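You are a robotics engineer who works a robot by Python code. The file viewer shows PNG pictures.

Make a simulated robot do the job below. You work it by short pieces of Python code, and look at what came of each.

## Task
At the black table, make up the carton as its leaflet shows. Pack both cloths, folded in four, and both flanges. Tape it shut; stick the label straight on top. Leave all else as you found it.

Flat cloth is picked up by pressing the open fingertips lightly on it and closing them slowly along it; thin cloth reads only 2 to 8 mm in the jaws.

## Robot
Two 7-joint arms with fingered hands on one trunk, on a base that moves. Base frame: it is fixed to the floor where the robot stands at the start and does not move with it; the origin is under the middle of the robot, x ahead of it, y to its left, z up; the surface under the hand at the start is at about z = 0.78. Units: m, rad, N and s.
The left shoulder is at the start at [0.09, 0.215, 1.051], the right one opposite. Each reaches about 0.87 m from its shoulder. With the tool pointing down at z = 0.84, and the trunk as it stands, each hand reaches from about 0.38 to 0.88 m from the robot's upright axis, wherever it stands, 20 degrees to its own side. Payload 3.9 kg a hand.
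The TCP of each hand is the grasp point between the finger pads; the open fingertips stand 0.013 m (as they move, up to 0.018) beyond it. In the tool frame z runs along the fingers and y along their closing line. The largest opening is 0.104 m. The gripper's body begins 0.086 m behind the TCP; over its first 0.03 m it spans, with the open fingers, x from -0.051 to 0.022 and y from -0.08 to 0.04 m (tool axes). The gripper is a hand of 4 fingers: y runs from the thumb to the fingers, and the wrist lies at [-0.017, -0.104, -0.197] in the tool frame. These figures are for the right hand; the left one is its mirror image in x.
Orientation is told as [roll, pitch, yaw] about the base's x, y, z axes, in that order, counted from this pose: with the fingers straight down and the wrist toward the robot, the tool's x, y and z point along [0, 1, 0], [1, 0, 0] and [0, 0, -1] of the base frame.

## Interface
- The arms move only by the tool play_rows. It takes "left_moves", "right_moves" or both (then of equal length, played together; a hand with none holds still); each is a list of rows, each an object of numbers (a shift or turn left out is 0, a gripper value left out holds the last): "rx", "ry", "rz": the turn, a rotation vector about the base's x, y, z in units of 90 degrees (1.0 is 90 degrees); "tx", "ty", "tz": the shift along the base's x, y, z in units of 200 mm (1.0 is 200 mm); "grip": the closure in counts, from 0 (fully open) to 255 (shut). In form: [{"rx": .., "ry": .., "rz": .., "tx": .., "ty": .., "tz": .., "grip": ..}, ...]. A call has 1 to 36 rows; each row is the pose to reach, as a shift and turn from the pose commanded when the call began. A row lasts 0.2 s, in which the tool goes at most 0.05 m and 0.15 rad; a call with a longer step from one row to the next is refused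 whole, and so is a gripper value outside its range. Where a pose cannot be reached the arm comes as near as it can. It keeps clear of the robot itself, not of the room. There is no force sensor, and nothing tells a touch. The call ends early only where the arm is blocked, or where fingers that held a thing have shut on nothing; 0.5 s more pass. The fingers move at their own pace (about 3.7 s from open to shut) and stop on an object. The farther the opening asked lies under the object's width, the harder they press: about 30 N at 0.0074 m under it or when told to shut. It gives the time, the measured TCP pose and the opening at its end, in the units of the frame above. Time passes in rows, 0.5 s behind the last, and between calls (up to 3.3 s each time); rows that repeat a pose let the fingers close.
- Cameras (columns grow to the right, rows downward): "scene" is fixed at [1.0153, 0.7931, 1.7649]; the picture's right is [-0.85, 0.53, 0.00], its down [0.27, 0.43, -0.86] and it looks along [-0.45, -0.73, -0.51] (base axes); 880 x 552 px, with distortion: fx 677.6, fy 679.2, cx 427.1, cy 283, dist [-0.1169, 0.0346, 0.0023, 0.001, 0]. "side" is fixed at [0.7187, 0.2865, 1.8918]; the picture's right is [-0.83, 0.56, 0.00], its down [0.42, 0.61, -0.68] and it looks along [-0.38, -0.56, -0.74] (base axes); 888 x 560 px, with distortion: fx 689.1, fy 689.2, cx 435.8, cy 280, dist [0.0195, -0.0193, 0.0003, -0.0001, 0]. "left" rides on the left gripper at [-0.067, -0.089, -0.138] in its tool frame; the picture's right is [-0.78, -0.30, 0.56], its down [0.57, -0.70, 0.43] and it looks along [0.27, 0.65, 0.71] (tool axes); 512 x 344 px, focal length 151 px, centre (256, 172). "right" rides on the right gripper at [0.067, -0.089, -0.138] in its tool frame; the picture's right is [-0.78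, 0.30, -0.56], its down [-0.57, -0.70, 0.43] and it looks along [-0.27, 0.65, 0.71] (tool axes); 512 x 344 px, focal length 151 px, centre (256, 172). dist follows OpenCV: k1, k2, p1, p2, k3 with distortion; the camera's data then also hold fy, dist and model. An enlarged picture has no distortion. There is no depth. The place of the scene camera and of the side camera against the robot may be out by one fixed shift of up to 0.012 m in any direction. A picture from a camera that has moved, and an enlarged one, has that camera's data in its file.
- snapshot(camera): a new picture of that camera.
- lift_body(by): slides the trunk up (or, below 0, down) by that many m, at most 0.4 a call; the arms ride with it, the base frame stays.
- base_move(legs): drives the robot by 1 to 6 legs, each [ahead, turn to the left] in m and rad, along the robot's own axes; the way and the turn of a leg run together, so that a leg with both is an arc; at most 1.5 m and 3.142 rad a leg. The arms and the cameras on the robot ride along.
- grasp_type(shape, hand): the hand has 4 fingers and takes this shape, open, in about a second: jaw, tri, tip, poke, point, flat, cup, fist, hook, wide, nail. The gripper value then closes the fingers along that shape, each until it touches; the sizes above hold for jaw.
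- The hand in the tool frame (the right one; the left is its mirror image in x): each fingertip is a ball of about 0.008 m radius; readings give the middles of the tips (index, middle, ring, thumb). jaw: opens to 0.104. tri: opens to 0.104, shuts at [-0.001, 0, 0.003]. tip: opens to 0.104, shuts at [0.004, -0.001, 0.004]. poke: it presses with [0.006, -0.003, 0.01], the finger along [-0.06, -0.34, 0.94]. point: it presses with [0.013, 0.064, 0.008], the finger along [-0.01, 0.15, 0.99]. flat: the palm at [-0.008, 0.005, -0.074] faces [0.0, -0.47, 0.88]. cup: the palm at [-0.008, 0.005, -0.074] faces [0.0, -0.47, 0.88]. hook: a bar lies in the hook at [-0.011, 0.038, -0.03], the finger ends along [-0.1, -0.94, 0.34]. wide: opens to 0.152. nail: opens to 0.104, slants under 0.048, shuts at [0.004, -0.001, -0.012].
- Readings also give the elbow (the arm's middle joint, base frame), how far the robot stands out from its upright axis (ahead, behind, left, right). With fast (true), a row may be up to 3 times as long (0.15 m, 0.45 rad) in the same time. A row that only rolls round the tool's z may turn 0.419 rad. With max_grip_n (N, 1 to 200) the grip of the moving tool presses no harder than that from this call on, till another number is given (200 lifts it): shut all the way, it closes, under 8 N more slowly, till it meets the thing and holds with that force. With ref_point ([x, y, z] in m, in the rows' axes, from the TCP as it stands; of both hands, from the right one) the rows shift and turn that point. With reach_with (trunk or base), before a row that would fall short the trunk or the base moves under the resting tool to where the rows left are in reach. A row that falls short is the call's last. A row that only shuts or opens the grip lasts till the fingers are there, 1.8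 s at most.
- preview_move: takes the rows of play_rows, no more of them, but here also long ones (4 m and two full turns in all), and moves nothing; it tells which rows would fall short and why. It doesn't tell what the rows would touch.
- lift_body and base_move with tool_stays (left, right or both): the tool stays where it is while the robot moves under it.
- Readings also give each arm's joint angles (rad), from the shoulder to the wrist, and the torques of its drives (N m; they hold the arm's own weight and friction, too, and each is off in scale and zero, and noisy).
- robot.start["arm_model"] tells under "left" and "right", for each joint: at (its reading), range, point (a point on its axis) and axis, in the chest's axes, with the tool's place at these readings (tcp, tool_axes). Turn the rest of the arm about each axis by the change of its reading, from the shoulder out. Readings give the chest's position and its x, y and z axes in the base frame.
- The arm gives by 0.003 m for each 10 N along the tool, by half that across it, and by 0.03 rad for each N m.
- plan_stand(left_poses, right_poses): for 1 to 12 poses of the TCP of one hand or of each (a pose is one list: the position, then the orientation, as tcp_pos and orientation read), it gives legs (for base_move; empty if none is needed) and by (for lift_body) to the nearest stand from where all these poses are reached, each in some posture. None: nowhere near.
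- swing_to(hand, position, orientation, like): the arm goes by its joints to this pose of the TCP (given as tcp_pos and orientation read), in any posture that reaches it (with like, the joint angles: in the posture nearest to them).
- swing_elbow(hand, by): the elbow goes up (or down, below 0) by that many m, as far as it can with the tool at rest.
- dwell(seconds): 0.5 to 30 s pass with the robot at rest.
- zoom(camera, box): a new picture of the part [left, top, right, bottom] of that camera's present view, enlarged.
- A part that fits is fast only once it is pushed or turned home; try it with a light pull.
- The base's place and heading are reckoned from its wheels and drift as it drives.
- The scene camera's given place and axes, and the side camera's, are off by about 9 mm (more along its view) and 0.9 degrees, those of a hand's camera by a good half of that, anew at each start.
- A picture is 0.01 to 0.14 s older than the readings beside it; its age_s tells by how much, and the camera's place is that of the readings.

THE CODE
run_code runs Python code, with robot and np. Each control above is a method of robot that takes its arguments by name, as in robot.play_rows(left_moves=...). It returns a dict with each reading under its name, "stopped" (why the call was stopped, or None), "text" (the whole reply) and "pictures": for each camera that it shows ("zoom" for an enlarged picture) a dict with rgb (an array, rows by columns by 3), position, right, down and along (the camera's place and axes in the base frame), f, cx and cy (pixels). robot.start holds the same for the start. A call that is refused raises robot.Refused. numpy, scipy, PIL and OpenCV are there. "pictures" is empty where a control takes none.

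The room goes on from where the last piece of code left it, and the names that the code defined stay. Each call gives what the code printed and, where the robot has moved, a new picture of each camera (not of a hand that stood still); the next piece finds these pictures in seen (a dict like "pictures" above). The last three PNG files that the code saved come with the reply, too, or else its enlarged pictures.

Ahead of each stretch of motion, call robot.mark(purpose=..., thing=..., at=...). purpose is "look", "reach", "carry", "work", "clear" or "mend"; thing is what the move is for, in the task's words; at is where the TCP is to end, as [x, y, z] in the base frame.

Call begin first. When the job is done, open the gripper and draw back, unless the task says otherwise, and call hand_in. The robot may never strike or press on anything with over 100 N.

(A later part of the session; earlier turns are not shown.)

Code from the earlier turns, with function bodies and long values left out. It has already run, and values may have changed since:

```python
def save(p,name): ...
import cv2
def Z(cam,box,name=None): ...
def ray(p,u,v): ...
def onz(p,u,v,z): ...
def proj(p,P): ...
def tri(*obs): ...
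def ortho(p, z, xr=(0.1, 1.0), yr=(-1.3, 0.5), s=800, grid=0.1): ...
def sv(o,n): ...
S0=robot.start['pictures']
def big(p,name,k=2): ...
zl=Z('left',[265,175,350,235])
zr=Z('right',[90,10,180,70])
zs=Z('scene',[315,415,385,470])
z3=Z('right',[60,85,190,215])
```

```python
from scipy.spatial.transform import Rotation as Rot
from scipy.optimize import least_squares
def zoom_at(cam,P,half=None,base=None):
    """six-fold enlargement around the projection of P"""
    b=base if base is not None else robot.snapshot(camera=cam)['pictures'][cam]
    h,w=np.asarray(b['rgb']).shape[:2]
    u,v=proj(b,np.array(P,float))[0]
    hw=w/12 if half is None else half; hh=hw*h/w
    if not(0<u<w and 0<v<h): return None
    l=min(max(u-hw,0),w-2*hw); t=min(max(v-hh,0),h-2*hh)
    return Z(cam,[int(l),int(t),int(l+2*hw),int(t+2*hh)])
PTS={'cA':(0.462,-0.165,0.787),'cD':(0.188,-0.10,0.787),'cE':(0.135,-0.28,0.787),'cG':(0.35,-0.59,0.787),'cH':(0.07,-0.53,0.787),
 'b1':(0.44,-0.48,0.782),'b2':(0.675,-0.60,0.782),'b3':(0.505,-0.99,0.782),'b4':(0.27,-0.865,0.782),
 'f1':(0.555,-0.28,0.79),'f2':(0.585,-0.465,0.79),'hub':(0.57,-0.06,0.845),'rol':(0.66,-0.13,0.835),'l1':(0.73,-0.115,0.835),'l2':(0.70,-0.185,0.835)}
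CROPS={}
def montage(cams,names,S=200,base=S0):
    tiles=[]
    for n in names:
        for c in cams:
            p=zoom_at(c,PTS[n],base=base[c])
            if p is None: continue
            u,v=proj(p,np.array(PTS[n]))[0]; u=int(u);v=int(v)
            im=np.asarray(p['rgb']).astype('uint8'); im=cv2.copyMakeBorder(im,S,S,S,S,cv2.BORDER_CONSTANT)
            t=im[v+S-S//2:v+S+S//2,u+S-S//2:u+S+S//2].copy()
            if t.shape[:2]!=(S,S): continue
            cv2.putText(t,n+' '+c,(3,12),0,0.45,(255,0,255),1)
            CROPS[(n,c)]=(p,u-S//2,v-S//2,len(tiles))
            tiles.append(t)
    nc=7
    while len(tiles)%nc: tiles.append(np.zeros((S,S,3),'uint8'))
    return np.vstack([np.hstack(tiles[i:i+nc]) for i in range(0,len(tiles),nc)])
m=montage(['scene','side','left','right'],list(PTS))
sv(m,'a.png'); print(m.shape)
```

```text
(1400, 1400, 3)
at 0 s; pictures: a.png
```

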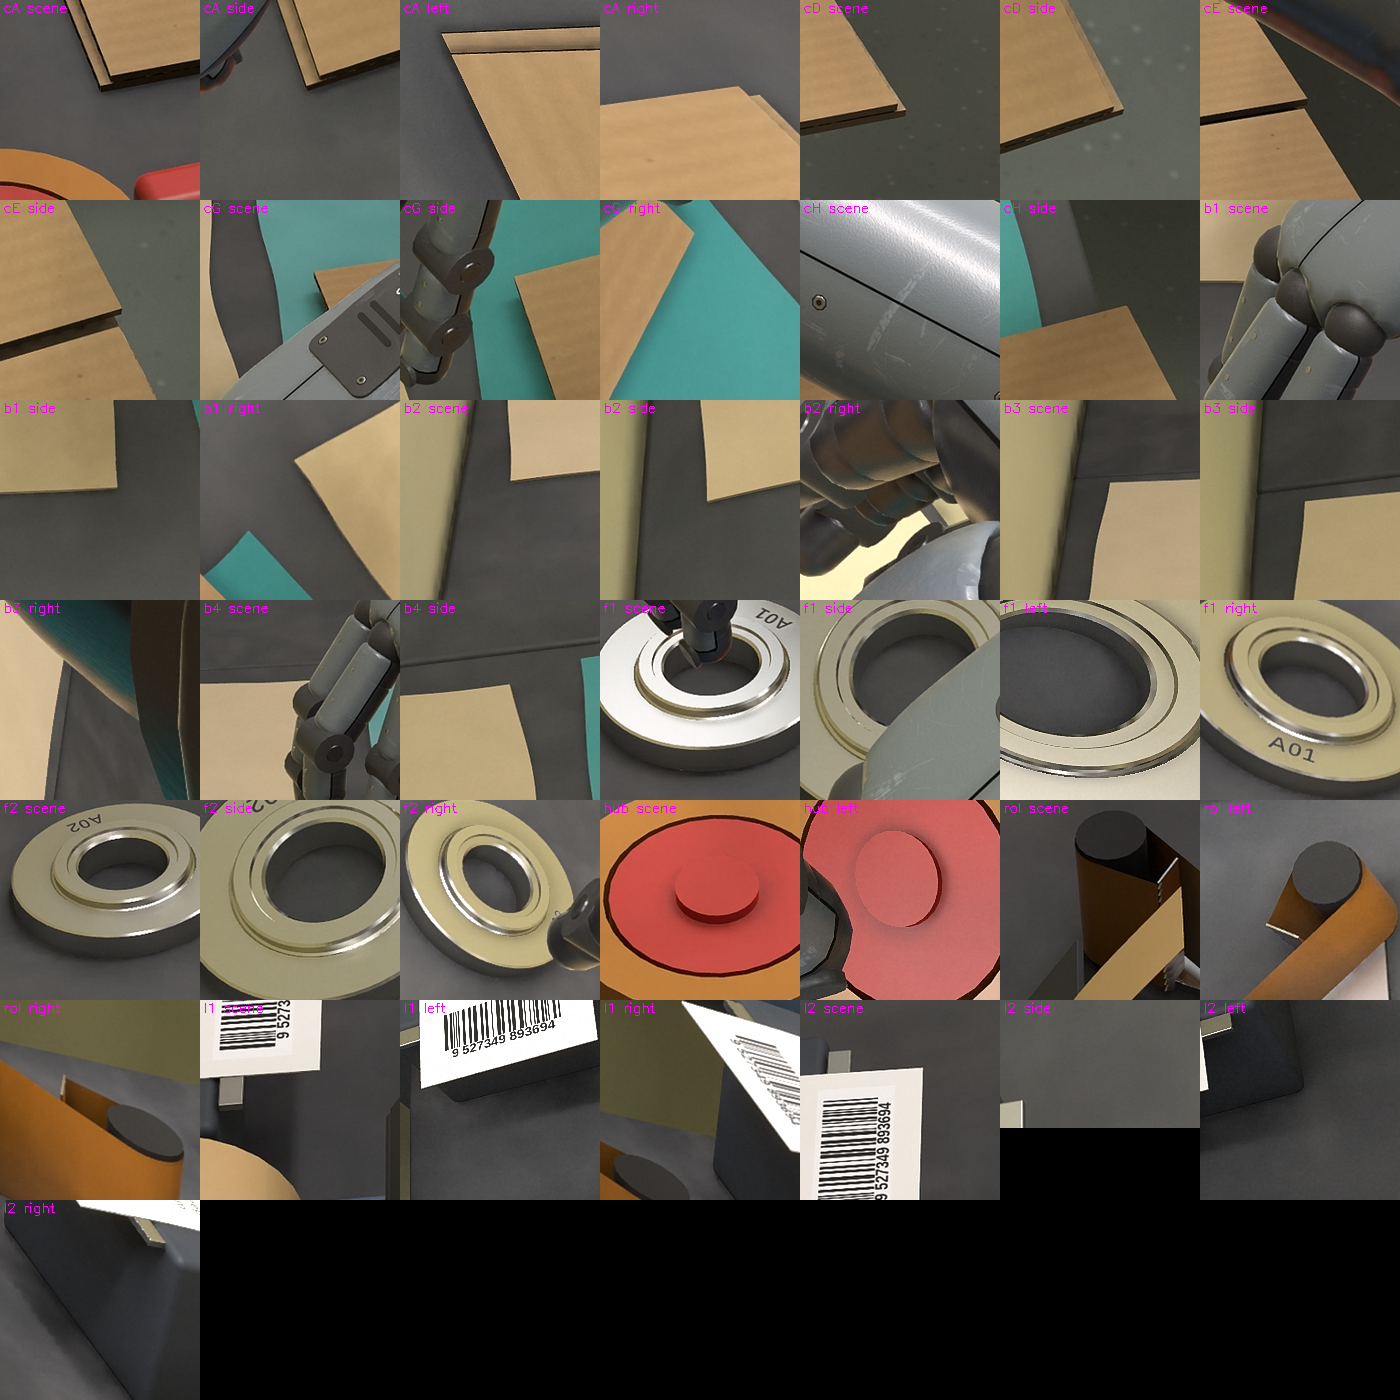

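```python
OBS=[]
def addobs(lst,S=200,nc=7):
    for n,c,u,v in lst:
        p,u0,v0,i=CROPS[(n,c)]
        uu=u-(i%nc)*S+u0; vv=v-(i//nc)*S+v0
        assert 0<=u-(i%nc)*S<=S and 0<=v-(i//nc)*S<=S,(n,c)
        OBS.append(dict(n=n,c=c,pos=np.array(p['position']),R=np.stack([p['right'],p['down'],p['along']],1),xy=np.array([(uu-p['cx'])/p['f'],(vv-p['cy'])/p['f']]),f=p['f']))
addobs([('cA','scene',111,76),('cA','side',320,79),('cA','left',451,54),('cA','right',739,87),('cD','scene',897,103),('cD','side',1113,107),('cE','scene',1307,99),('cE','side',121,308),
('cG','scene',314,271),('cG','side',515,277),('cG','right',694,233),('b1','side',117,487),('b1','right',295,461),('b2','scene',511,480),('b2','side',708,500),('b3','scene',1110,483),('b3','side',1305,502),
('f1','scene',712,665),('f1','left',1068,675),('f1','right',1312,679),('f2','scene',123,863),('f2','side',325,872),('f2','right',496,878),('hub','scene',717,885),('hub','left',896,878),
('rol','scene',1111,835),('rol','left',1326,873),('rol','right',145,1131),('l1','scene',320,1070),('l1','left',421,1088),('l1','right',682,1002),('l2','scene',923,1068),('l2','left',1208,1089)])
CAMS=['scene','side','left','right']
CAL={c:np.zeros(6) for c in CAMS}
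def orth(R):
    U,_,Vt=np.linalg.svd(R); return U@Vt
def campose(pos,R,cal):
    R=orth(R); return pos+R@cal[:3], R@Rot.from_rotvec(cal[3:]).as_matrix()
def BA(flat=(),verbose=True):
    names=sorted(set(o['n'] for o in OBS)); ix={n:i for i,n in enumerate(names)}
    def f(x):
        cal={c:x[6*i:6*i+6] for i,c in enumerate(CAMS)}; P=x[25:].reshape(-1,3); r=[]
        for o in OBS:
            pos,R=campose(o['pos'],o['R'],cal[o['c']]); q=R.T@(P[ix[o['n']]]-pos)
            sig=1.5/o['f'] if o['c'] in('scene','side') else np.hypot(1.5/o['f'],0.001/abs(q[2]))
            r+=list((q[:2]/q[2]-o['xy'])/sig)
        for c in CAMS:
            s=(0.008,0.009) if c in('scene','side') else (0.004,0.007)
            r+=list(cal[c][:3]/s[0])+list(cal[c][3:]/s[1])
        for n,h in flat: r.append((P[ix[n]][2]-x[24]-h)/0.001)
        r.append((x[24]-0.78)/0.01)
        return np.array(r)
    x0=np.r_[np.concatenate([CAL[c] for c in CAMS]),0.78,np.array([PTS[n] for n in names]).ravel()]
    s=least_squares(f,x0)
    for i,c in enumerate(CAMS): CAL[c]=s.x[6*i:6*i+6]
    for n in names: PTS[n]=s.x[25:].reshape(-1,3)[ix[n]]
    if verbose:
        print('cost',s.cost,'table',s.x[24])
        for c in CAMS: print(c,np.round(CAL[c],4))
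        for n in names: print(n,np.round(PTS[n],4))
    return s
np.set_printoptions(precision=4,suppress=True,linewidth=150)
s=BA(flat=[('b1',0.002),('b2',0.002),('b3',0.002)])
```

```text
cost 6.445850882152605 table 0.7804757912980707
scene [-0.009   0.001  -0.0059 -0.008  -0.0019 -0.0072]
side [-0.0018  0.0081  0.0081 -0.0066 -0.0073  0.0048]
left [ 0.0003  0.0005  0.0001 -0.0027 -0.0028 -0.001 ]
right [ 0.0006  0.0007 -0.0037  0.002  -0.0004 -0.0024]
b1 [ 0.4514 -0.4716  0.7822]
b2 [ 0.6883 -0.5882  0.7827]
b3 [ 0.5221 -0.9712  0.7826]
cA [ 0.4715 -0.1617  0.7865]
cD [ 0.2072 -0.0923  0.7833]
cE [ 0.156  -0.2649  0.7882]
cG [ 0.3632 -0.5784  0.7938]
f1 [ 0.5635 -0.2769  0.7934]
f2 [ 0.5913 -0.4576  0.7949]
hub [ 0.5764 -0.0582  0.8377]
l1 [ 0.7429 -0.091   0.8555]
l2 [ 0.7126 -0.1593  0.8561]
rol [ 0.6623 -0.1418  0.8362]
at 0 s; pictures: none, as the robot has not moved
```

```python
def C(p,cam):
    q=dict(p); R=np.stack([p['right'],p['down'],p['along']],1)
    pos,R=campose(np.array(p['position']),R,CAL[cam])
    q.update(position=pos,right=R[:,0],down=R[:,1],along=R[:,2]); return q
def ZC(cam,box,name=None): return C(Z(cam,box,name),cam)
def snap(cam): return C(robot.snapshot(camera=cam)['pictures'][cam],cam)
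TH=np.radians(-23.3)
def Rz(a): return Rot.from_rotvec([0,0,a]).as_matrix()
def Rx(a): return Rot.from_rotvec([a,0,0]).as_matrix()
def Ry(a): return Rot.from_rotvec([0,a,0]).as_matrix()
RT=Rz(TH)
def T2B(p): return np.asarray(p,float)@RT.T
def B2T(p): return np.asarray(p,float)@RT
def pix(p,P):
    Pc=P-np.array(p['position'])
    x=Pc@p['right'];y=Pc@p['down'];z=Pc@p['along']; x=x/z;y=y/z
    if 'dist' in p and p['dist'] is not None:
        k1,k2,p1,p2,k3=p['dist']; r2=x*x+y*y; m=1+k1*r2+k2*r2*r2+k3*r2**3
        x,y=x*m+2*p1*x*y+p2*(r2+2*x*x), y*m+p1*(r2+2*y*y)+2*p2*x*y
    u=x*p['f']+p['cx'];v=y*p.get('fy',p['f'])+p['cy']
    return np.where(z>0,u,-1e3),v
def zoomfor(cam,Pts,pad=6):
    b=snap(cam); u,v=pix(b,np.atleast_2d(np.asarray(Pts,float))); h,w=np.asarray(b['rgb']).shape[:2]
    l,t,r,bt=max(u.min()-pad,0),max(v.min()-pad,0),min(u.max()+pad,w),min(v.max()+pad,h)
    return ZC(cam,[int(l),int(t),int(r),int(bt)])
def orthoT(cam,z,ur,vr,s=1500,grid=0.05,p=None):
    vs=np.arange(vr[1],vr[0],-1/s); us=np.arange(ur[1],ur[0],-1/s)
    V,U=np.meshgrid(vs,us); P=T2B(np.stack([U,V,np.full_like(U,z)],-1))
    if p is None: p=zoomfor(cam,P[::20,::20].reshape(-1,3))
    u,v=pix(p,P)
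    o=np.ascontiguousarray(cv2.remap(np.asarray(p['rgb']).astype('uint8'),u.astype('float32'),v.astype('float32'),cv2.INTER_CUBIC))
    if grid:
        ov=o.copy(); txt=[]
        for g in np.arange(np.ceil(ur[0]/grid-1e-6)*grid,ur[1]+1e-6,grid):
            r=int(round((ur[1]-g)*s)); cv2.line(ov,(0,r),(o.shape[1],r),(0,255,255),1); txt.append(('%.2f'%g,(2,r-2)))
        for g in np.arange(np.ceil(vr[0]/grid-1e-6)*grid,vr[1]+1e-6,grid):
            c=int(round((vr[1]-g)*s)); cv2.line(ov,(c,0),(c,o.shape[0]),(0,255,255),1); txt.append(('%.2f'%g,(c+2,12)))
        o=cv2.addWeighted(o,0.7,ov,0.3,0)
        for t,xy in txt: cv2.putText(o,t,xy,0,0.4,(255,0,0),1)
    return o
sv(orthoT('scene',0.78,(0.15,0.95),(-0.9,0.35),s=1100),'a.png')
sv(orthoT('side',0.78,(0.15,0.95),(-1.1,0.15),s=1100),'b.png')
sv(orthoT('left',0.836,(0.35,0.9),(-0.1,0.3),s=2000),'c.png')
for n in PTS: print(n,B2T(PTS[n]))
```

```text
cA [0.497  0.038  0.7865]
cD [ 0.2268 -0.0028  0.7833]
cE [ 0.248  -0.1816  0.7882]
cG [ 0.5624 -0.3876  0.7938]
cH [ 0.2739 -0.4591  0.787 ]
b1 [ 0.6011 -0.2546  0.7822]
b2 [ 0.8648 -0.268   0.7827]
b3 [ 0.8637 -0.6855  0.7826]
b4 [ 0.5901 -0.6877  0.782 ]
f1 [ 0.627  -0.0314  0.7934]
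f2 [ 0.724  -0.1864  0.7949]
hub [0.5524 0.1745 0.8377]
rol [0.6644 0.1317 0.8362]
l1 [0.7183 0.2102 0.8555]
l2 [0.7175 0.1355 0.8561]
at 0 s; pictures: a.png, b.png, c.png
```

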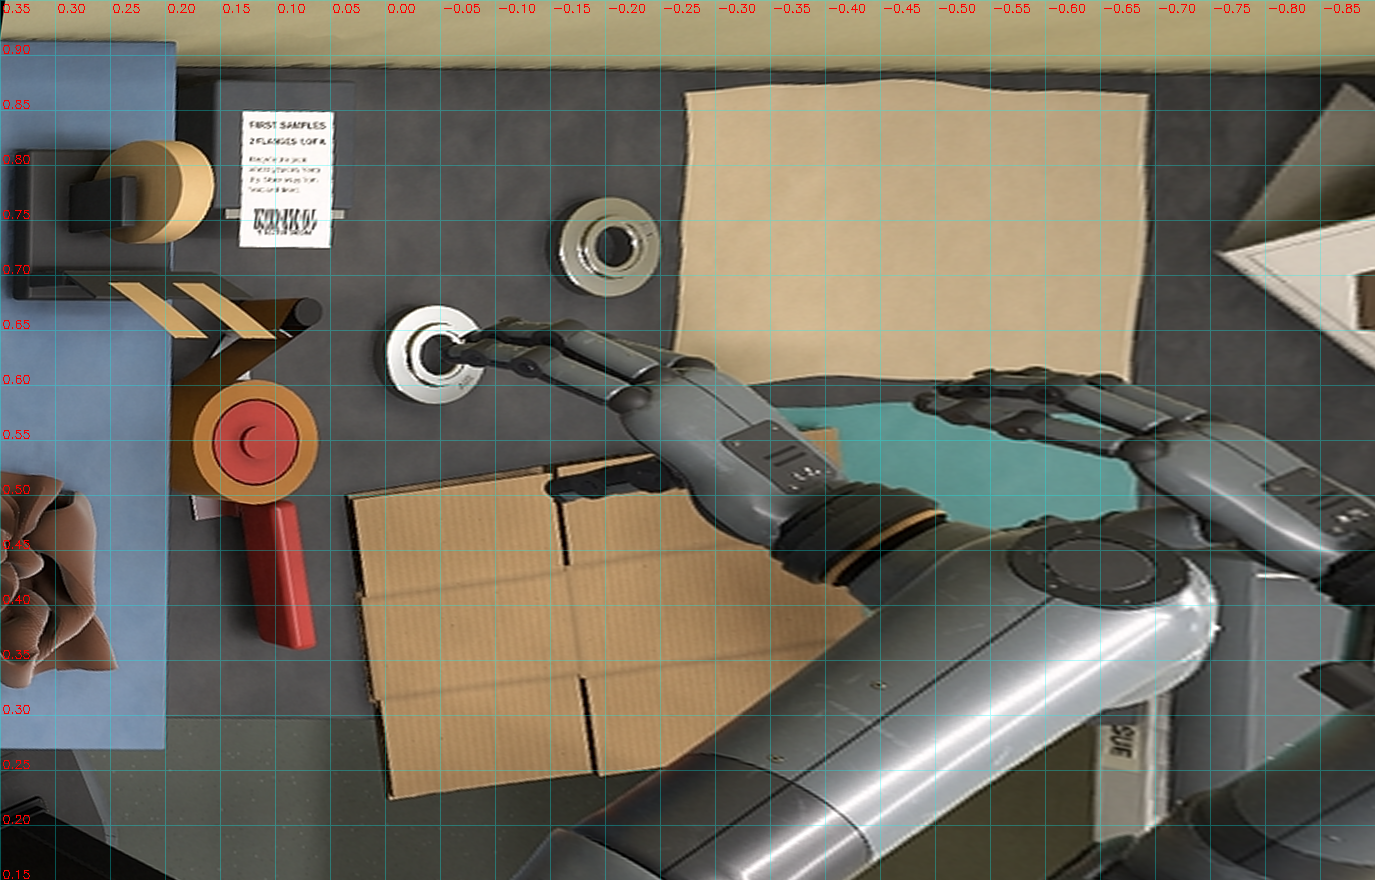

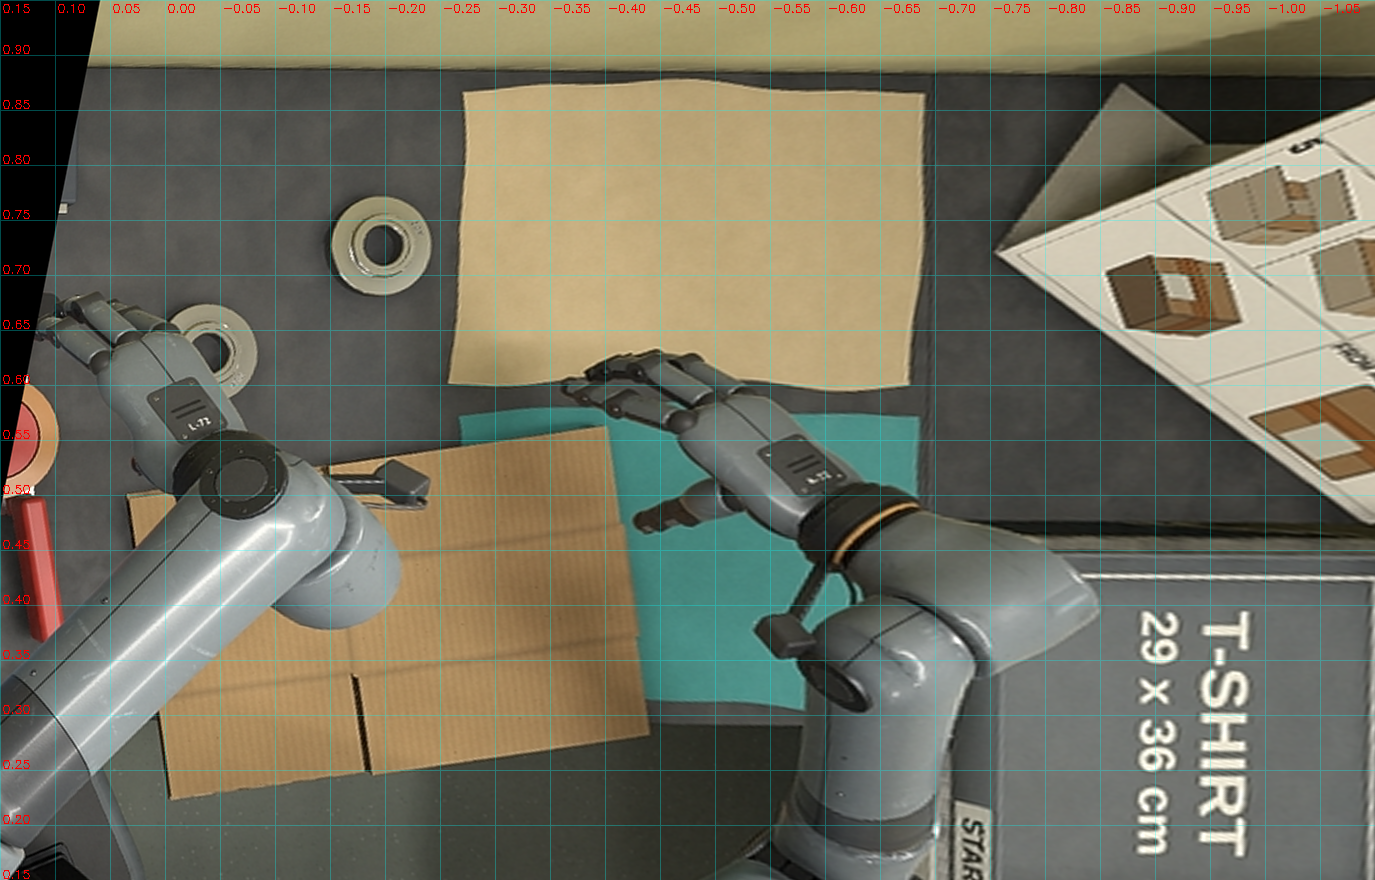

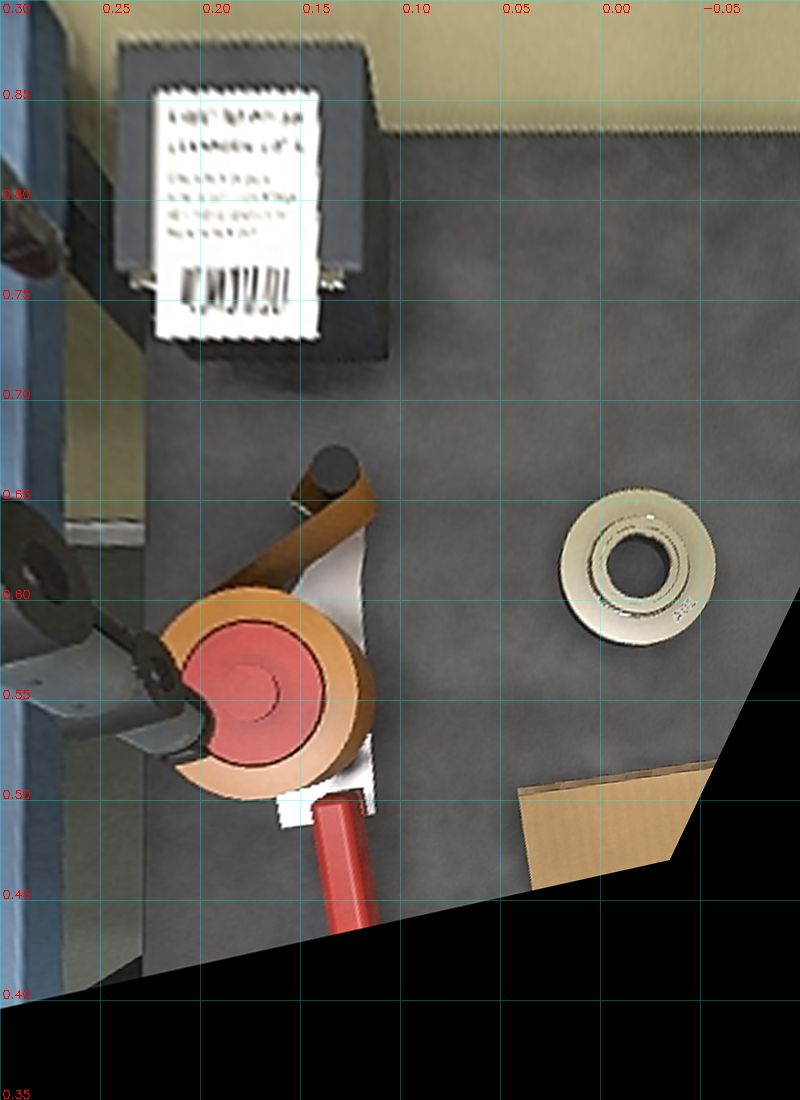

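```python
AM=robot.start['arm_model']
R0=np.array([[0,1,0],[1,0,0],[0,0,-1.]]).T
def rpy2R(o): return Rot.from_euler('xyz',o).as_matrix()@R0
def R2rpy(R): return Rot.from_matrix(R@R0.T).as_euler('xyz')
def rv(v): return Rot.from_rotvec(v).as_matrix()
def logR(R): return Rot.from_matrix(R).as_rotvec()
def unit(v): v=np.asarray(v,float); return v/np.linalg.norm(v)
KM={}
for h in('left','right'):
    m=AM[h]; ax=np.array([unit(a) for a in m['axis']])
    Ks=np.array([[[0,-a[2],a[1]],[a[2],0,-a[0]],[-a[1],a[0],0]] for a in ax])
    KM[h]=dict(q0=np.array(m['at']),lim=np.array(m['range']),p=np.array(m['point']),a=ax,K=Ks,K2=Ks@Ks,tcp=np.array(m['tcp']),R=orth(np.array(m['tool_axes']).T))
def fk(h,q):
    k=KM[h]; R=np.eye(3); t=np.zeros(3); P=np.zeros((7,3)); A=np.zeros((7,3)); d=q-k['q0']
    for i in range(7):
        P[i]=R@k['p'][i]+t; A[i]=R@k['a'][i]
        Ri=np.eye(3)+np.sin(d[i])*k['K'][i]+(1-np.cos(d[i]))*k['K2'][i]
        t=t+R@(k['p'][i]-Ri@k['p'][i]); R=R@Ri
    return R@k['tcp']+t,R@k['R'],P,A
def ik(h,p,R,q,it=60,margin=0.05,center=0.02):
    """chest frame, local damped IK"""
    k=KM[h]; lo=k['lim'][:,0]+margin; hi=k['lim'][:,1]-margin; q=np.clip(np.array(q,float),lo,hi); mid=(lo+hi)/2; hw=(hi-lo)/2
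    for n in range(it):
        pc,Rc,P,A=fk(h,q); e=np.r_[p-pc,0.3*logR(R@Rc.T)]
        if np.linalg.norm(e)<2e-4 and n>3: break
        J=np.vstack([np.cross(A,pc-P).T,0.3*A.T]); w=np.ones(7)
        for _ in range(3):
            Jw=J*w; Ji=Jw.T@np.linalg.inv(Jw@Jw.T+2e-4*np.eye(6))
            g=-center*((q-mid)/hw)**5*4 if n<it-15 else np.zeros(7)
            dq=w*(Ji@e+(np.eye(7)-Ji@Jw)@g)
            bad=((q+dq<lo)&(q<=lo+1e-6))|((q+dq>hi)&(q>=hi-1e-6))
            if not bad.any(): break
            w[bad]=0
        s=np.abs(dq).max(); dq*=min(1,0.25/max(s,1e-9)); q=np.clip(q+dq,lo,hi)
    pc,Rc,P,A=fk(h,q)
    return q,np.linalg.norm(p-pc),np.linalg.norm(logR(R@Rc.T)),P
for h in('left','right'):
    q=np.array(robot.start[h+'_joint angles']); p,R,P,A=fk(h,q); print(h,p+robot.start['chest position'],R2rpy(R))
    print(np.linalg.norm(P[3]-P[1]),np.linalg.norm(P[5]-P[3]))
    print(fk(h,np.array([0,0,0,0.035,0,0,0.]))[2])
sv(np.asarray(Z('scene',[480,130,880,552])['rgb']).astype('uint8'),'a.png')
sv(np.asarray(Z('scene',[320,160,480,410])['rgb']).astype('uint8'),'b.png')
sv(np.asarray(Z('side',[300,160,460,325])['rgb']).astype('uint8'),'c.png')
```

```text
left [ 0.6009 -0.0931  1.0051] [-0.008  -0.0037 -0.0035]
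0.29069374166166695 0.3424469604270578
[[ 0.0699  0.1537  0.0001]
 [ 0.0699  0.2232  0.0002]
 [ 0.0699  0.2232 -0.0866]
 [ 0.0997  0.2232 -0.289 ]
 [ 0.0738  0.2232 -0.399 ]
 [ 0.0819  0.2847 -0.6306]
 [ 0.0838  0.2847 -0.6856]]
right [ 0.3891 -0.4679  0.9393] [ 0.0031  0.0004 -0.0045]
0.290660366320459 0.35279154348759023
[[ 0.0699 -0.1534  0.0001]
 [ 0.0699 -0.2229  0.0001]
 [ 0.0699 -0.2229 -0.0866]
 [ 0.0997 -0.2229 -0.289 ]
 [ 0.0737 -0.223  -0.3991]
 [ 0.0817 -0.2845 -0.6307]
 [ 0.0837 -0.2846 -0.6856]]
at 0 s; pictures: a.png, b.png, c.png
```

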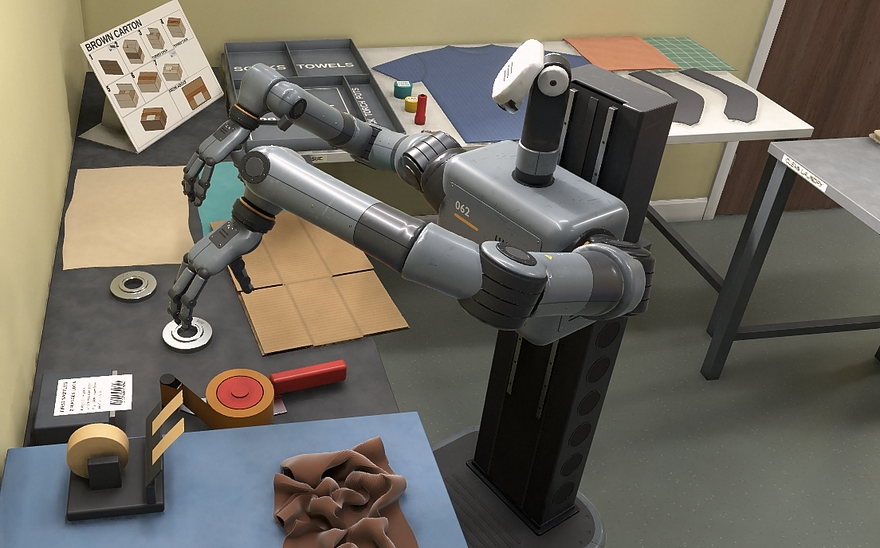

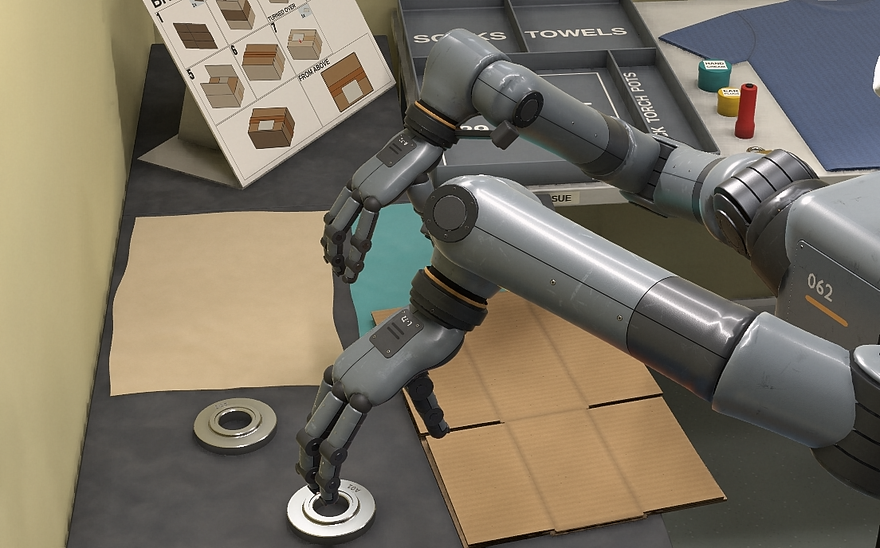

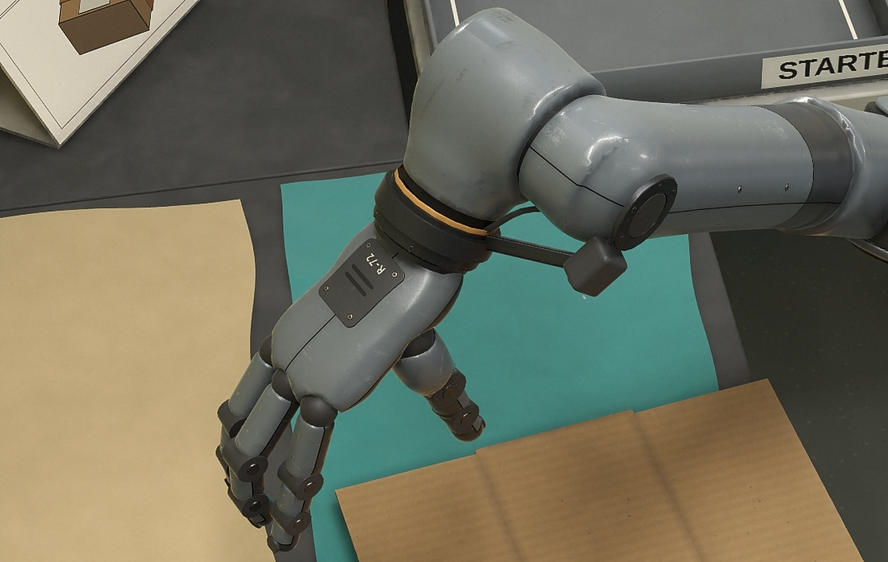

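```python
EZ=np.array([0,0,1.]); EU=np.array([1.,0,0]); EV=np.array([0,1.,0]); D=np.radians
def frame2(a_t,b_t,a_w,b_w):
    def fr(a,b):
        a=unit(a); b=np.asarray(b,float); b=unit(b-a*(a@b)); return np.stack([a,b,np.cross(a,b)],1)
    return fr(a_w,b_w)@fr(a_t,b_t).T
FT=np.array([0,0.88,0.47]); NT=np.array([0,-0.47,0.88])
def flatR(f,n): return frame2(FT,NT,f,n)
def toolR(z,y): return frame2([0,0,1],[0,1,0],z,y)
def mir(h,p):
    p=np.array(p,float)
    if h=='left': p[...,0]*=-1
    return p
def at(h,pt_tool,P,R): return (np.asarray(P,float)-R@mir(h,pt_tool),R)
def chestpose(base,pT,RT_):
    bu,bv,bth,cz=base; Rb=Rz(bth); return Rb.T@(np.asarray(pT)-np.array([bu,bv,cz])),Rb.T@RT_
def interp(keys,dp=0.04,dr=0.13):
    out=[keys[0]]
    for (p0,Ra),(p1,Rb) in zip(keys[:-1],keys[1:]):
        w=logR(Rb@Ra.T); n=int(max(np.ceil(np.linalg.norm(p1-p0)/dp),np.ceil(np.linalg.norm(w)/dr),1))
        out+=[(p0+(p1-p0)*i/n,rv(w*i/n)@Ra) for i in range(1,n+1)]
    return out
def simarm(h,base,poses,q):
    res=[]
    for p,R in poses:
        pc,Rc=chestpose(base,p,R); q,ep,er,P=ik(h,pc,Rc,q,it=30)
        res.append((q,ep,er,P@Rz(base[2]).T+np.array([base[0],base[1],base[3]])))
    return res
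def marg(h,q): l=KM[h]['lim']; return np.minimum(q-l[:,0],l[:,1]-q)
Q={h:np.array(robot.start[h+'_joint angles']) for h in('left','right')}
P0={h:(np.array(robot.start[h+'_tcp_pos']),rpy2R(robot.start[h+'_orientation'])) for h in('left','right')}
e1=unit([-0.152,0.988,0]); e2=unit([0.988,0.152,0])
cA=B2T(PTS['cA']);cD=B2T(PTS['cD']);cG=B2T(PTS['cG'])
Lend=(cA+cD)/2; Lend[2]=0.783
tipF=np.array([-0.011,0.105,-0.02])
def openposes(aL,aR,pitL,pitR):
    RL=rv(-e1*D(pitL))@flatR(-e1*np.sin(D(aL))-EZ*np.cos(D(aL)),-e1)
    L=[at('left',tipF,Lend+e1*0.01+EZ*0.006,RL)]
    Rr=[]
    for ph in (0,30,60,90,115):
        c=Lend-e1*0.25+0.185*(-e1*np.cos(D(ph))+EZ*np.sin(D(ph)))
        a=aR*max(0,1-ph/90)
        RR=rv(-e1*D(pitR))@flatR(e1*np.sin(D(a))-EZ*np.cos(D(a)),e1)
        Rr.append(at('right',tipF,c-e1*0.01+EZ*0.006,RR))
    return L,Rr
for back,hd in[(0,-20),(0.08,-10),(0.13,-10),(0.13,0),(0.18,-5)]:
  for cz in (1.03,1.15):
    base=(-back*np.cos(-TH),-back*np.sin(-TH),D(hd),cz); Rb=Rz(base[2])
    L,Rr=openposes(20,20,0,0); s=''
    for h,ks in(('left',L),('right',Rr)):
        st=(Rb@(P0[h][0]-[0,0,1.026])+[base[0],base[1],cz],Rb@P0[h][1])
        r=simarm(h,base,interp([st]+ks),Q[h])
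        s+=' %s maxerr %.3f %.2f qend %s'%(h,max(x[1] for x in r),max(x[2] for x in r),np.round(r[-1][0],1))
    print(back,hd,cz,s)
```

```text
0 -20 1.03  left maxerr 0.030 0.06 qend [-1.1  1.6  0.8  2.5 -1.1  0.6 -0.7] right maxerr 0.045 0.16 qend [-1.1  2.5  1.9  2.   2.4 -1.3  2.3]
0 -20 1.15  left maxerr 0.000 0.00 qend [ 0.3  1.9 -1.1  2.5 -1.1  0.1 -1. ] right maxerr 0.000 0.00 qend [ 1.3  1.  -1.   2.2  2.  -1.4  2.5]
0.08 -10 1.03  left maxerr 0.000 0.00 qend [ 1.   1.8 -1.2  2.3 -0.8  0.6 -1. ] right maxerr 0.032 0.18 qend [-1.1  2.5  1.7  1.9  2.5 -1.3  2.3]
0.08 -10 1.15  left maxerr 0.000 0.00 qend [ 0.7  1.6 -1.3  2.2 -1.   0.4 -1.1] right maxerr 0.000 0.00 qend [ 1.3  1.  -0.9  2.1  1.9 -1.4  2.5]
0.13 -10 1.03  left maxerr 0.000 0.00 qend [ 1.   1.8 -1.2  2.1 -0.8  0.7 -1.1] right maxerr 0.063 0.20 qend [-1.1  2.5  1.6  1.9  2.4 -1.2  2.3]
0.13 -10 1.15  left maxerr 0.000 0.00 qend [ 0.7  1.6 -1.2  2.  -0.9  0.5 -1.2] right maxerr 0.000 0.00 qend [ 1.4  0.9 -1.   1.9  1.9 -1.4  2.5]
0.13 0 1.03  left maxerr 0.000 0.00 qend [ 1.1  1.4 -1.2  2.  -1.   0.8 -0.9] right maxerr 0.035 0.13 qend [-1.1  2.5  1.6  1.7  2.4 -1.3  2.3]
0.13 0 1.15  left maxerr 0.000 0.00 qend [ 0.9  1.3 -1.2  1.9 -1.1  0.7 -1.1] right maxerr 0.000 0.00 qend [ 1.2  1.1 -0.8  2.   1.9 -1.4  2.6]
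0.18 -5 1.03  left maxerr 0.000 0.00 qend [ 1.   1.5 -1.2  1.9 -0.8  0.8 -1.1] right maxerr 0.070 0.22 qend [-1.1  2.5  1.6  1.8  2.4 -1.2  2.3]
0.18 -5 1.15  left maxerr 0.000 0.00 qend [ 0.8  1.4 -1.2  1.8 -0.9  0.7 -1.3] right maxerr 0.000 0.00 qend [ 1.4  0.9 -1.   1.7  1.9 -1.4  2.5]
at 0 s; pictures: none, as the robot has not moved
```

```python
# ---- everything from here on in the table frame T (u away from the robot, v left, z up)
G=dict(th=-TH,t=np.zeros(3))          # p_T = Rz(th) p_told + t
def toT(p): return np.asarray(p,float)@Rz(G['th']).T+G['t']
def toB(p): return (np.asarray(p,float)-G['t'])@Rz(G['th'])
PTS={n:B2T(p) for n,p in PTS.items()}
for o in OBS: o['stand']=0
def C(p,cam):
    q=dict(p); R=np.stack([p['right'],p['down'],p['along']],1); q['raw']=(np.array(p['position']),R)
    pos,R=campose(np.array(p['position']),R,CAL[cam])
    if cam in('scene','side'): pos=Rz(-TH)@pos; R=Rz(-TH)@R
    else: pos=toT(pos); R=Rz(G['th'])@R
    q.update(position=pos,right=R[:,0],down=R[:,1],along=R[:,2],cam=cam); return q
T2B=lambda p:np.asarray(p,float)
ST=dict(robot.start); CMD={}; GRIP={'left':0,'right':0}
def meas(h): return toT(ST[h+'_tcp_pos']),Rz(G['th'])@rpy2R(ST[h+'_orientation'])
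def sync(hs=('left','right')):
    for h in hs: CMD[h]=(np.array(ST[h+'_tcp_pos']),rpy2R(ST[h+'_orientation']))
def cur(h): return toT(CMD[h][0]),Rz(G['th'])@CMD[h][1]
def basenow():
    x,y,th=ST['robot x, y, heading']; c=toT(ST['chest position']); return (c[0],c[1],th+G['th'],c[2])
def qnow(h): return np.array(ST[h+'_joint angles'])
def tips(h):
    p,R=meas(h); return np.array(ST[h+'_fingertips'])@R.T+p
def upd(r,show=True):
    ST.update({k:v for k,v in r.items() if k!='pictures'})
    if r.get('stopped'): print('STOPPED:',r['stopped'])
    return r
def status(hs=('left','right')):
    print('t',ST['t'],'base',np.round(basenow(),3))
    for h in hs:
        p,R=meas(h); pc,Rc=cur(h)
        print(h,'tcp',p,'err',np.round((p-pc)*1000,1),'mm',np.round(np.degrees(logR(R@Rc.T)),1),'gap',ST[h+'_finger_gap'],'q',np.round(qnow(h),2),'tau',ST[h+'_joint torques'])
def mark(purpose,thing,pT): robot.mark(purpose=purpose,thing=thing,at=[round(float(x),3) for x in toB(pT)])
def resample(paths,dp=0.04,dr=0.125,smooth=True):
    """paths: {hand:[(p,R,grip),...]} keys of equal count, first key = the present pose. Rows at an even pace with eased ends."""
    hs=list(paths); K=len(paths[hs[0]]); seg=[]
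    for i in range(K-1):
        c=1e-3
        for h in hs:
            a,b=paths[h][i],paths[h][i+1]
            c=max(c,np.linalg.norm(b[0]-a[0])/dp,np.linalg.norm(logR(b[1]@a[1].T))/dr)
        seg.append(c)
    S=np.r_[0,np.cumsum(seg)]; n=int(np.ceil(S[-1]-1e-6))
    if smooth and n>=4:
        w=np.ones(n+1); w[0]=0.5; w[-1]=0.5
    else: w=np.ones(max(n,1))
    ss=np.cumsum(w)/w.sum()*S[-1]; out={h:[] for h in hs}
    for s in ss:
        i=min(np.searchsorted(S,s-1e-9)-1,K-2); i=max(i,0); f=(s-S[i])/seg[i]
        for h in hs:
            a,b=paths[h][i],paths[h][i+1]
            out[h].append((a[0]+(b[0]-a[0])*f,rv(logR(b[1]@a[1].T)*f)@a[1],a[2]+(b[2]-a[2])*f))
    return out
def mkrows(h,poses,ref):
    rows=[]
    for p,R,g in poses:
        t=(toB(p)-ref[0])/0.2; w=logR(Rz(-G['th'])@R@ref[1].T)/(np.pi/2)
        rows.append(dict(tx=float(t[0]),ty=float(t[1]),tz=float(t[2]),rx=float(w[0]),ry=float(w[1]),rz=float(w[2]),grip=float(np.clip(round(g),0,255))))
    return rows
def keys(h,ks):
    out=[cur(h)+(GRIP[h],)]
    for k in ks:
        if k is None: out.append(out[-1])
        else: out.append((np.asarray(k[0],float),k[1],k[2] if len(k)>2 else out[-1][2]))
    return out
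def plan(L=None,R=None,dp=0.04,dr=0.125,smooth=True):
    paths={}
    if L is not None: paths['left']=keys('left',L)
    if R is not None: paths['right']=keys('right',R)
    return resample(paths,dp,dr,smooth)
def preview(pl):
    n=len(next(iter(pl.values()))); idx=np.unique(np.round(np.linspace(0,n-1,min(n,36))).astype(int))
    r=robot.preview_move(**{h+'_moves':mkrows(h,[pl[h][i] for i in idx],CMD[h]) for h in pl}); print(n,'rows;',r['text']); return r
def play(pl,**kw):
    n=len(next(iter(pl.values()))); nc=int(np.ceil(n/36)); cuts=np.round(np.linspace(0,n,nc+1)).astype(int)
    for a,b in zip(cuts[:-1],cuts[1:]):
        r=upd(robot.play_rows(**{h+'_moves':mkrows(h,pl[h][a:b],CMD[h]) for h in pl},**kw))
        for h in pl:
            p,R,g=pl[h][b-1]; CMD[h]=(toB(p),Rz(-G['th'])@R); GRIP[h]=g
        bad=[h for h in pl if np.linalg.norm(meas(h)[0]-cur(h)[0])>0.012]
        if r.get('stopped') or bad:
            print('!!',bad,r['text']); sync(list(pl)); return False
    return True
def go(L=None,R=None,dp=0.04,dr=0.125,smooth=True,**kw): return play(plan(L,R,dp,dr,smooth),**kw)
sync()
mark('reach','carton',[0.35,-0.2,1.05])
r=upd(robot.base_move(legs=[[-0.15,-0.49]])); print(r['text'])
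r=upd(robot.lift_body(by=0.12)); sync()
for h in('left','right'):
    r=upd(robot.grasp_type(shape='flat',hand=h)); print(h,ST[h+'_fingertips'])
status()
```

```text
t: 2.2
left_tcp_pos: [0.3406, -0.332, 1.0052]
left_orientation: [-0.009, -0.003, -0.499]
left_finger_gap: 0.1036
left_shape: jaw
left_fingertips: [[-0.0117, 0.0598, 0.0032], [0.0107, 0.0602, 0.0045], [0.035, 0.0601, -0.0006], [0.0004, -0.0603, 0.0011]]
left_joint angles: [1.868, 0.574, -1.248, 1.229, -1.827, 1.452, -2.077]
left_joint torques: [17.81, 6.26, 7.62, 0.32, -0.19, 0.03, -0.22]
left_elbow: [0.286, 0.073, 1.1549]
right_tcp_pos: [-0.0241, -0.561, 0.9397]
right_orientation: [0.002, -0.001, -0.499]
right_finger_gap: 0.1036
right_shape: jaw
right_fingertips: [[0.0121, 0.0583, 0.0028], [-0.0114, 0.0606, 0.0046], [-0.035, 0.0604, 0.0003], [-0.0003, -0.0605, 0.0013]]
right_joint angles: [-0.442, 1.105, 0.944, 2.327, 1.388, -1.567, 0.276]
right_joint torques: [3.74, 9.84, 8.31, 0.88, -0.79, 0.74, 0.01]
right_elbow: [-0.377, -0.393, 0.9291]
trunk travel left (down, up): [-0.479, 0.461]
robot x, y, heading: [-0.143, 0.0374, -0.496]
stands out: [0.68, 0.24, 0.3, 0.55]
chest position: [-0.1436, 0.0357, 1.026]
chest axes: [[0.8798, -0.4753, 0.0003], [0.4753, 0.8798, 0.0003], [-0.0004, -0.0002, 1.0]]
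left [[-0.016, 0.0931, -0.0217], [0.0113, 0.1044, -0.0168], [0.0378, 0.092, -0.0193], [-0.048, 0.0518, -0.0445]]
right [[0.0165, 0.0935, -0.0204], [-0.0111, 0.1026, -0.0172], [-0.0384, 0.094, -0.0207], [0.0477, 0.0521, -0.0446]]
t 6.1 base [-0.145 -0.024 -0.089  1.145]
left tcp [ 0.4449 -0.1704  1.1244] err [-0.2 -0.1  0.7] mm [0. 0. 0.] gap 0.0 q [ 1.87  0.57 -1.25  1.23 -1.83  1.45 -2.08] tau [17.72, 5.99, 7.38, 0.09, -0.2, -0.1, -0.17]
right tcp [ 0.2004 -0.525   1.0592] err [-0.2  0.   0.6] mm [0. 0. 0.] gap 0.0 q [-0.44  1.11  0.94  2.33  1.39 -1.57  0.28] tau [4.21, 10.08, 8.38, 0.81, -0.86, 0.85, 0.06]
at 6 s; pictures: scene, right, left, side
```

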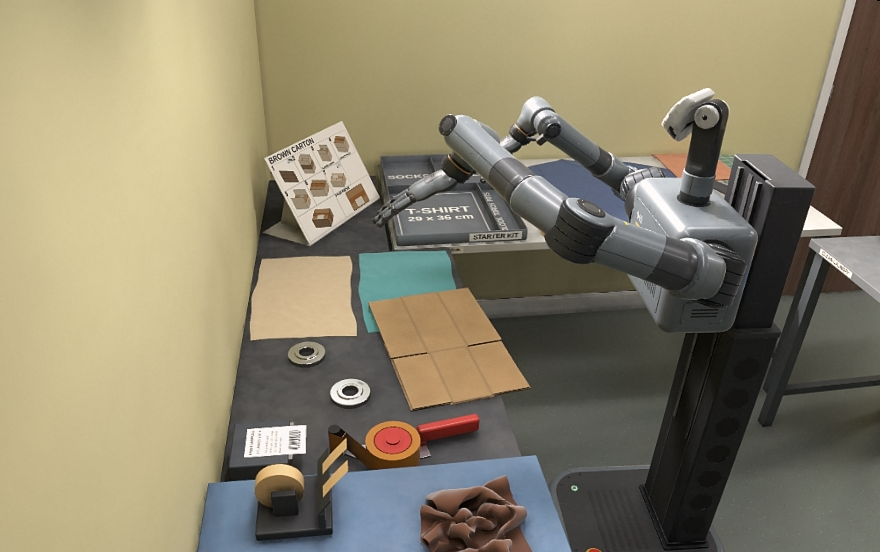

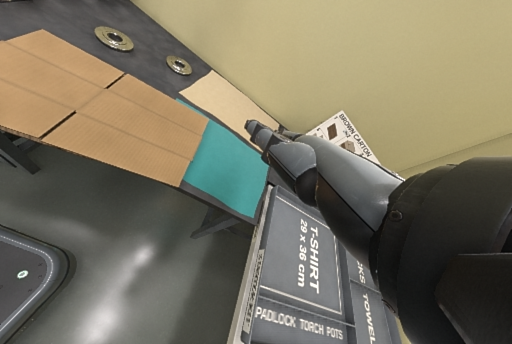

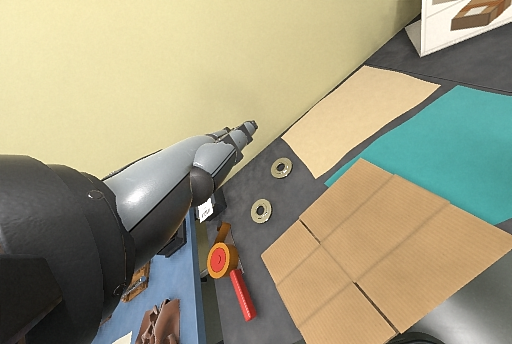

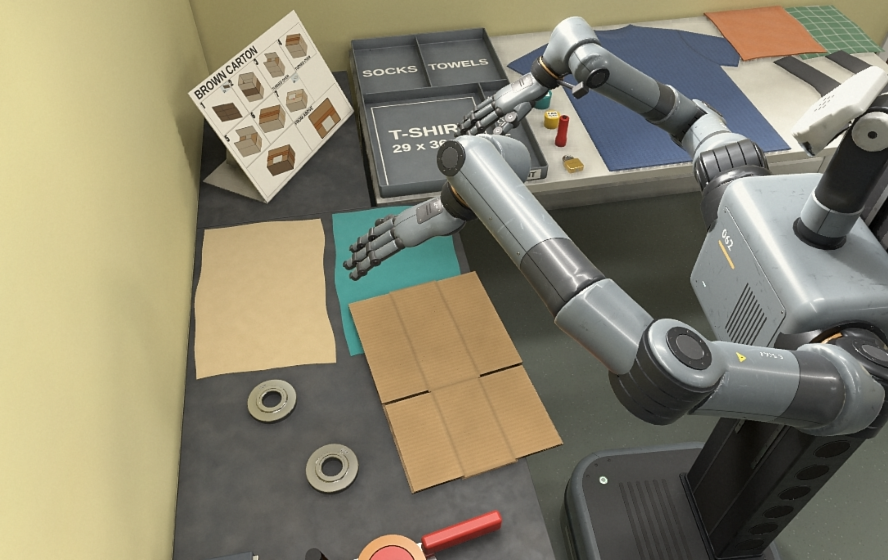

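```python
def zoom_at(cam,P,base):
    h,w=np.asarray(base['rgb']).shape[:2]
    u,v=pix(base,np.array([P],float)); u=u[0];v=v[0]
    hw=w/12; hh=hw*h/w
    if not(0<u<w and 0<v<h): return None
    l=min(max(u-hw,0),w-2*hw); t=min(max(v-hh,0),h-2*hh)
    return ZC(cam,[int(l),int(t),int(l+2*hw),int(t+2*hh)])
def montage(cams,names,S=160,nc=8,pts=None):
    pts=pts or PTS; tiles=[]; base={c:snap(c) for c in cams}
    for n in names:
        for c in cams:
            p=zoom_at(c,pts[n],base[c])
            if p is None: continue
            u,v=pix(p,np.array([pts[n]],float)); uf,vf=u[0],v[0]; u=int(uf);v=int(vf)
            im=cv2.copyMakeBorder(np.asarray(p['rgb']).astype('uint8'),S,S,S,S,cv2.BORDER_CONSTANT)
            t=im[v+S-S//2:v+S+S//2,u+S-S//2:u+S+S//2].copy()
            if t.shape[:2]!=(S,S): continue
            cv2.putText(t,n+' '+c,(3,12),0,0.45,(255,0,255),1); cv2.circle(t,(S//2,S//2),1,(255,0,0),-1)
            CROPS[(n,c)]=(p,u-S//2,v-S//2,len(tiles),S,nc); tiles.append(t)
    while len(tiles)%nc: tiles.append(np.zeros((S,S,3),'uint8'))
    return np.vstack([np.hstack(tiles[i:i+nc]) for i in range(0,len(tiles),nc)])
PTS.update(cH=np.array([0.283,-0.43,0.79]),t1=np.array([0.57,-0.268,0.783]),t2=np.array([0.57,-0.685,0.783]),t3=np.array([0.305,-0.685,0.783]),b4=np.array([0.598,-0.675,0.783]),
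  wG=np.array([0.472,-0.405,0.792]),wA=np.array([0.408,0.026,0.786]))
sv(montage(CAMS,['cA','cD','cE','cG','cH','b1','b2','b3','b4','t1','t2','t3','f1','f2','hub','rol']),'a.png')
```

```text
at 6 s; pictures: a.png
```

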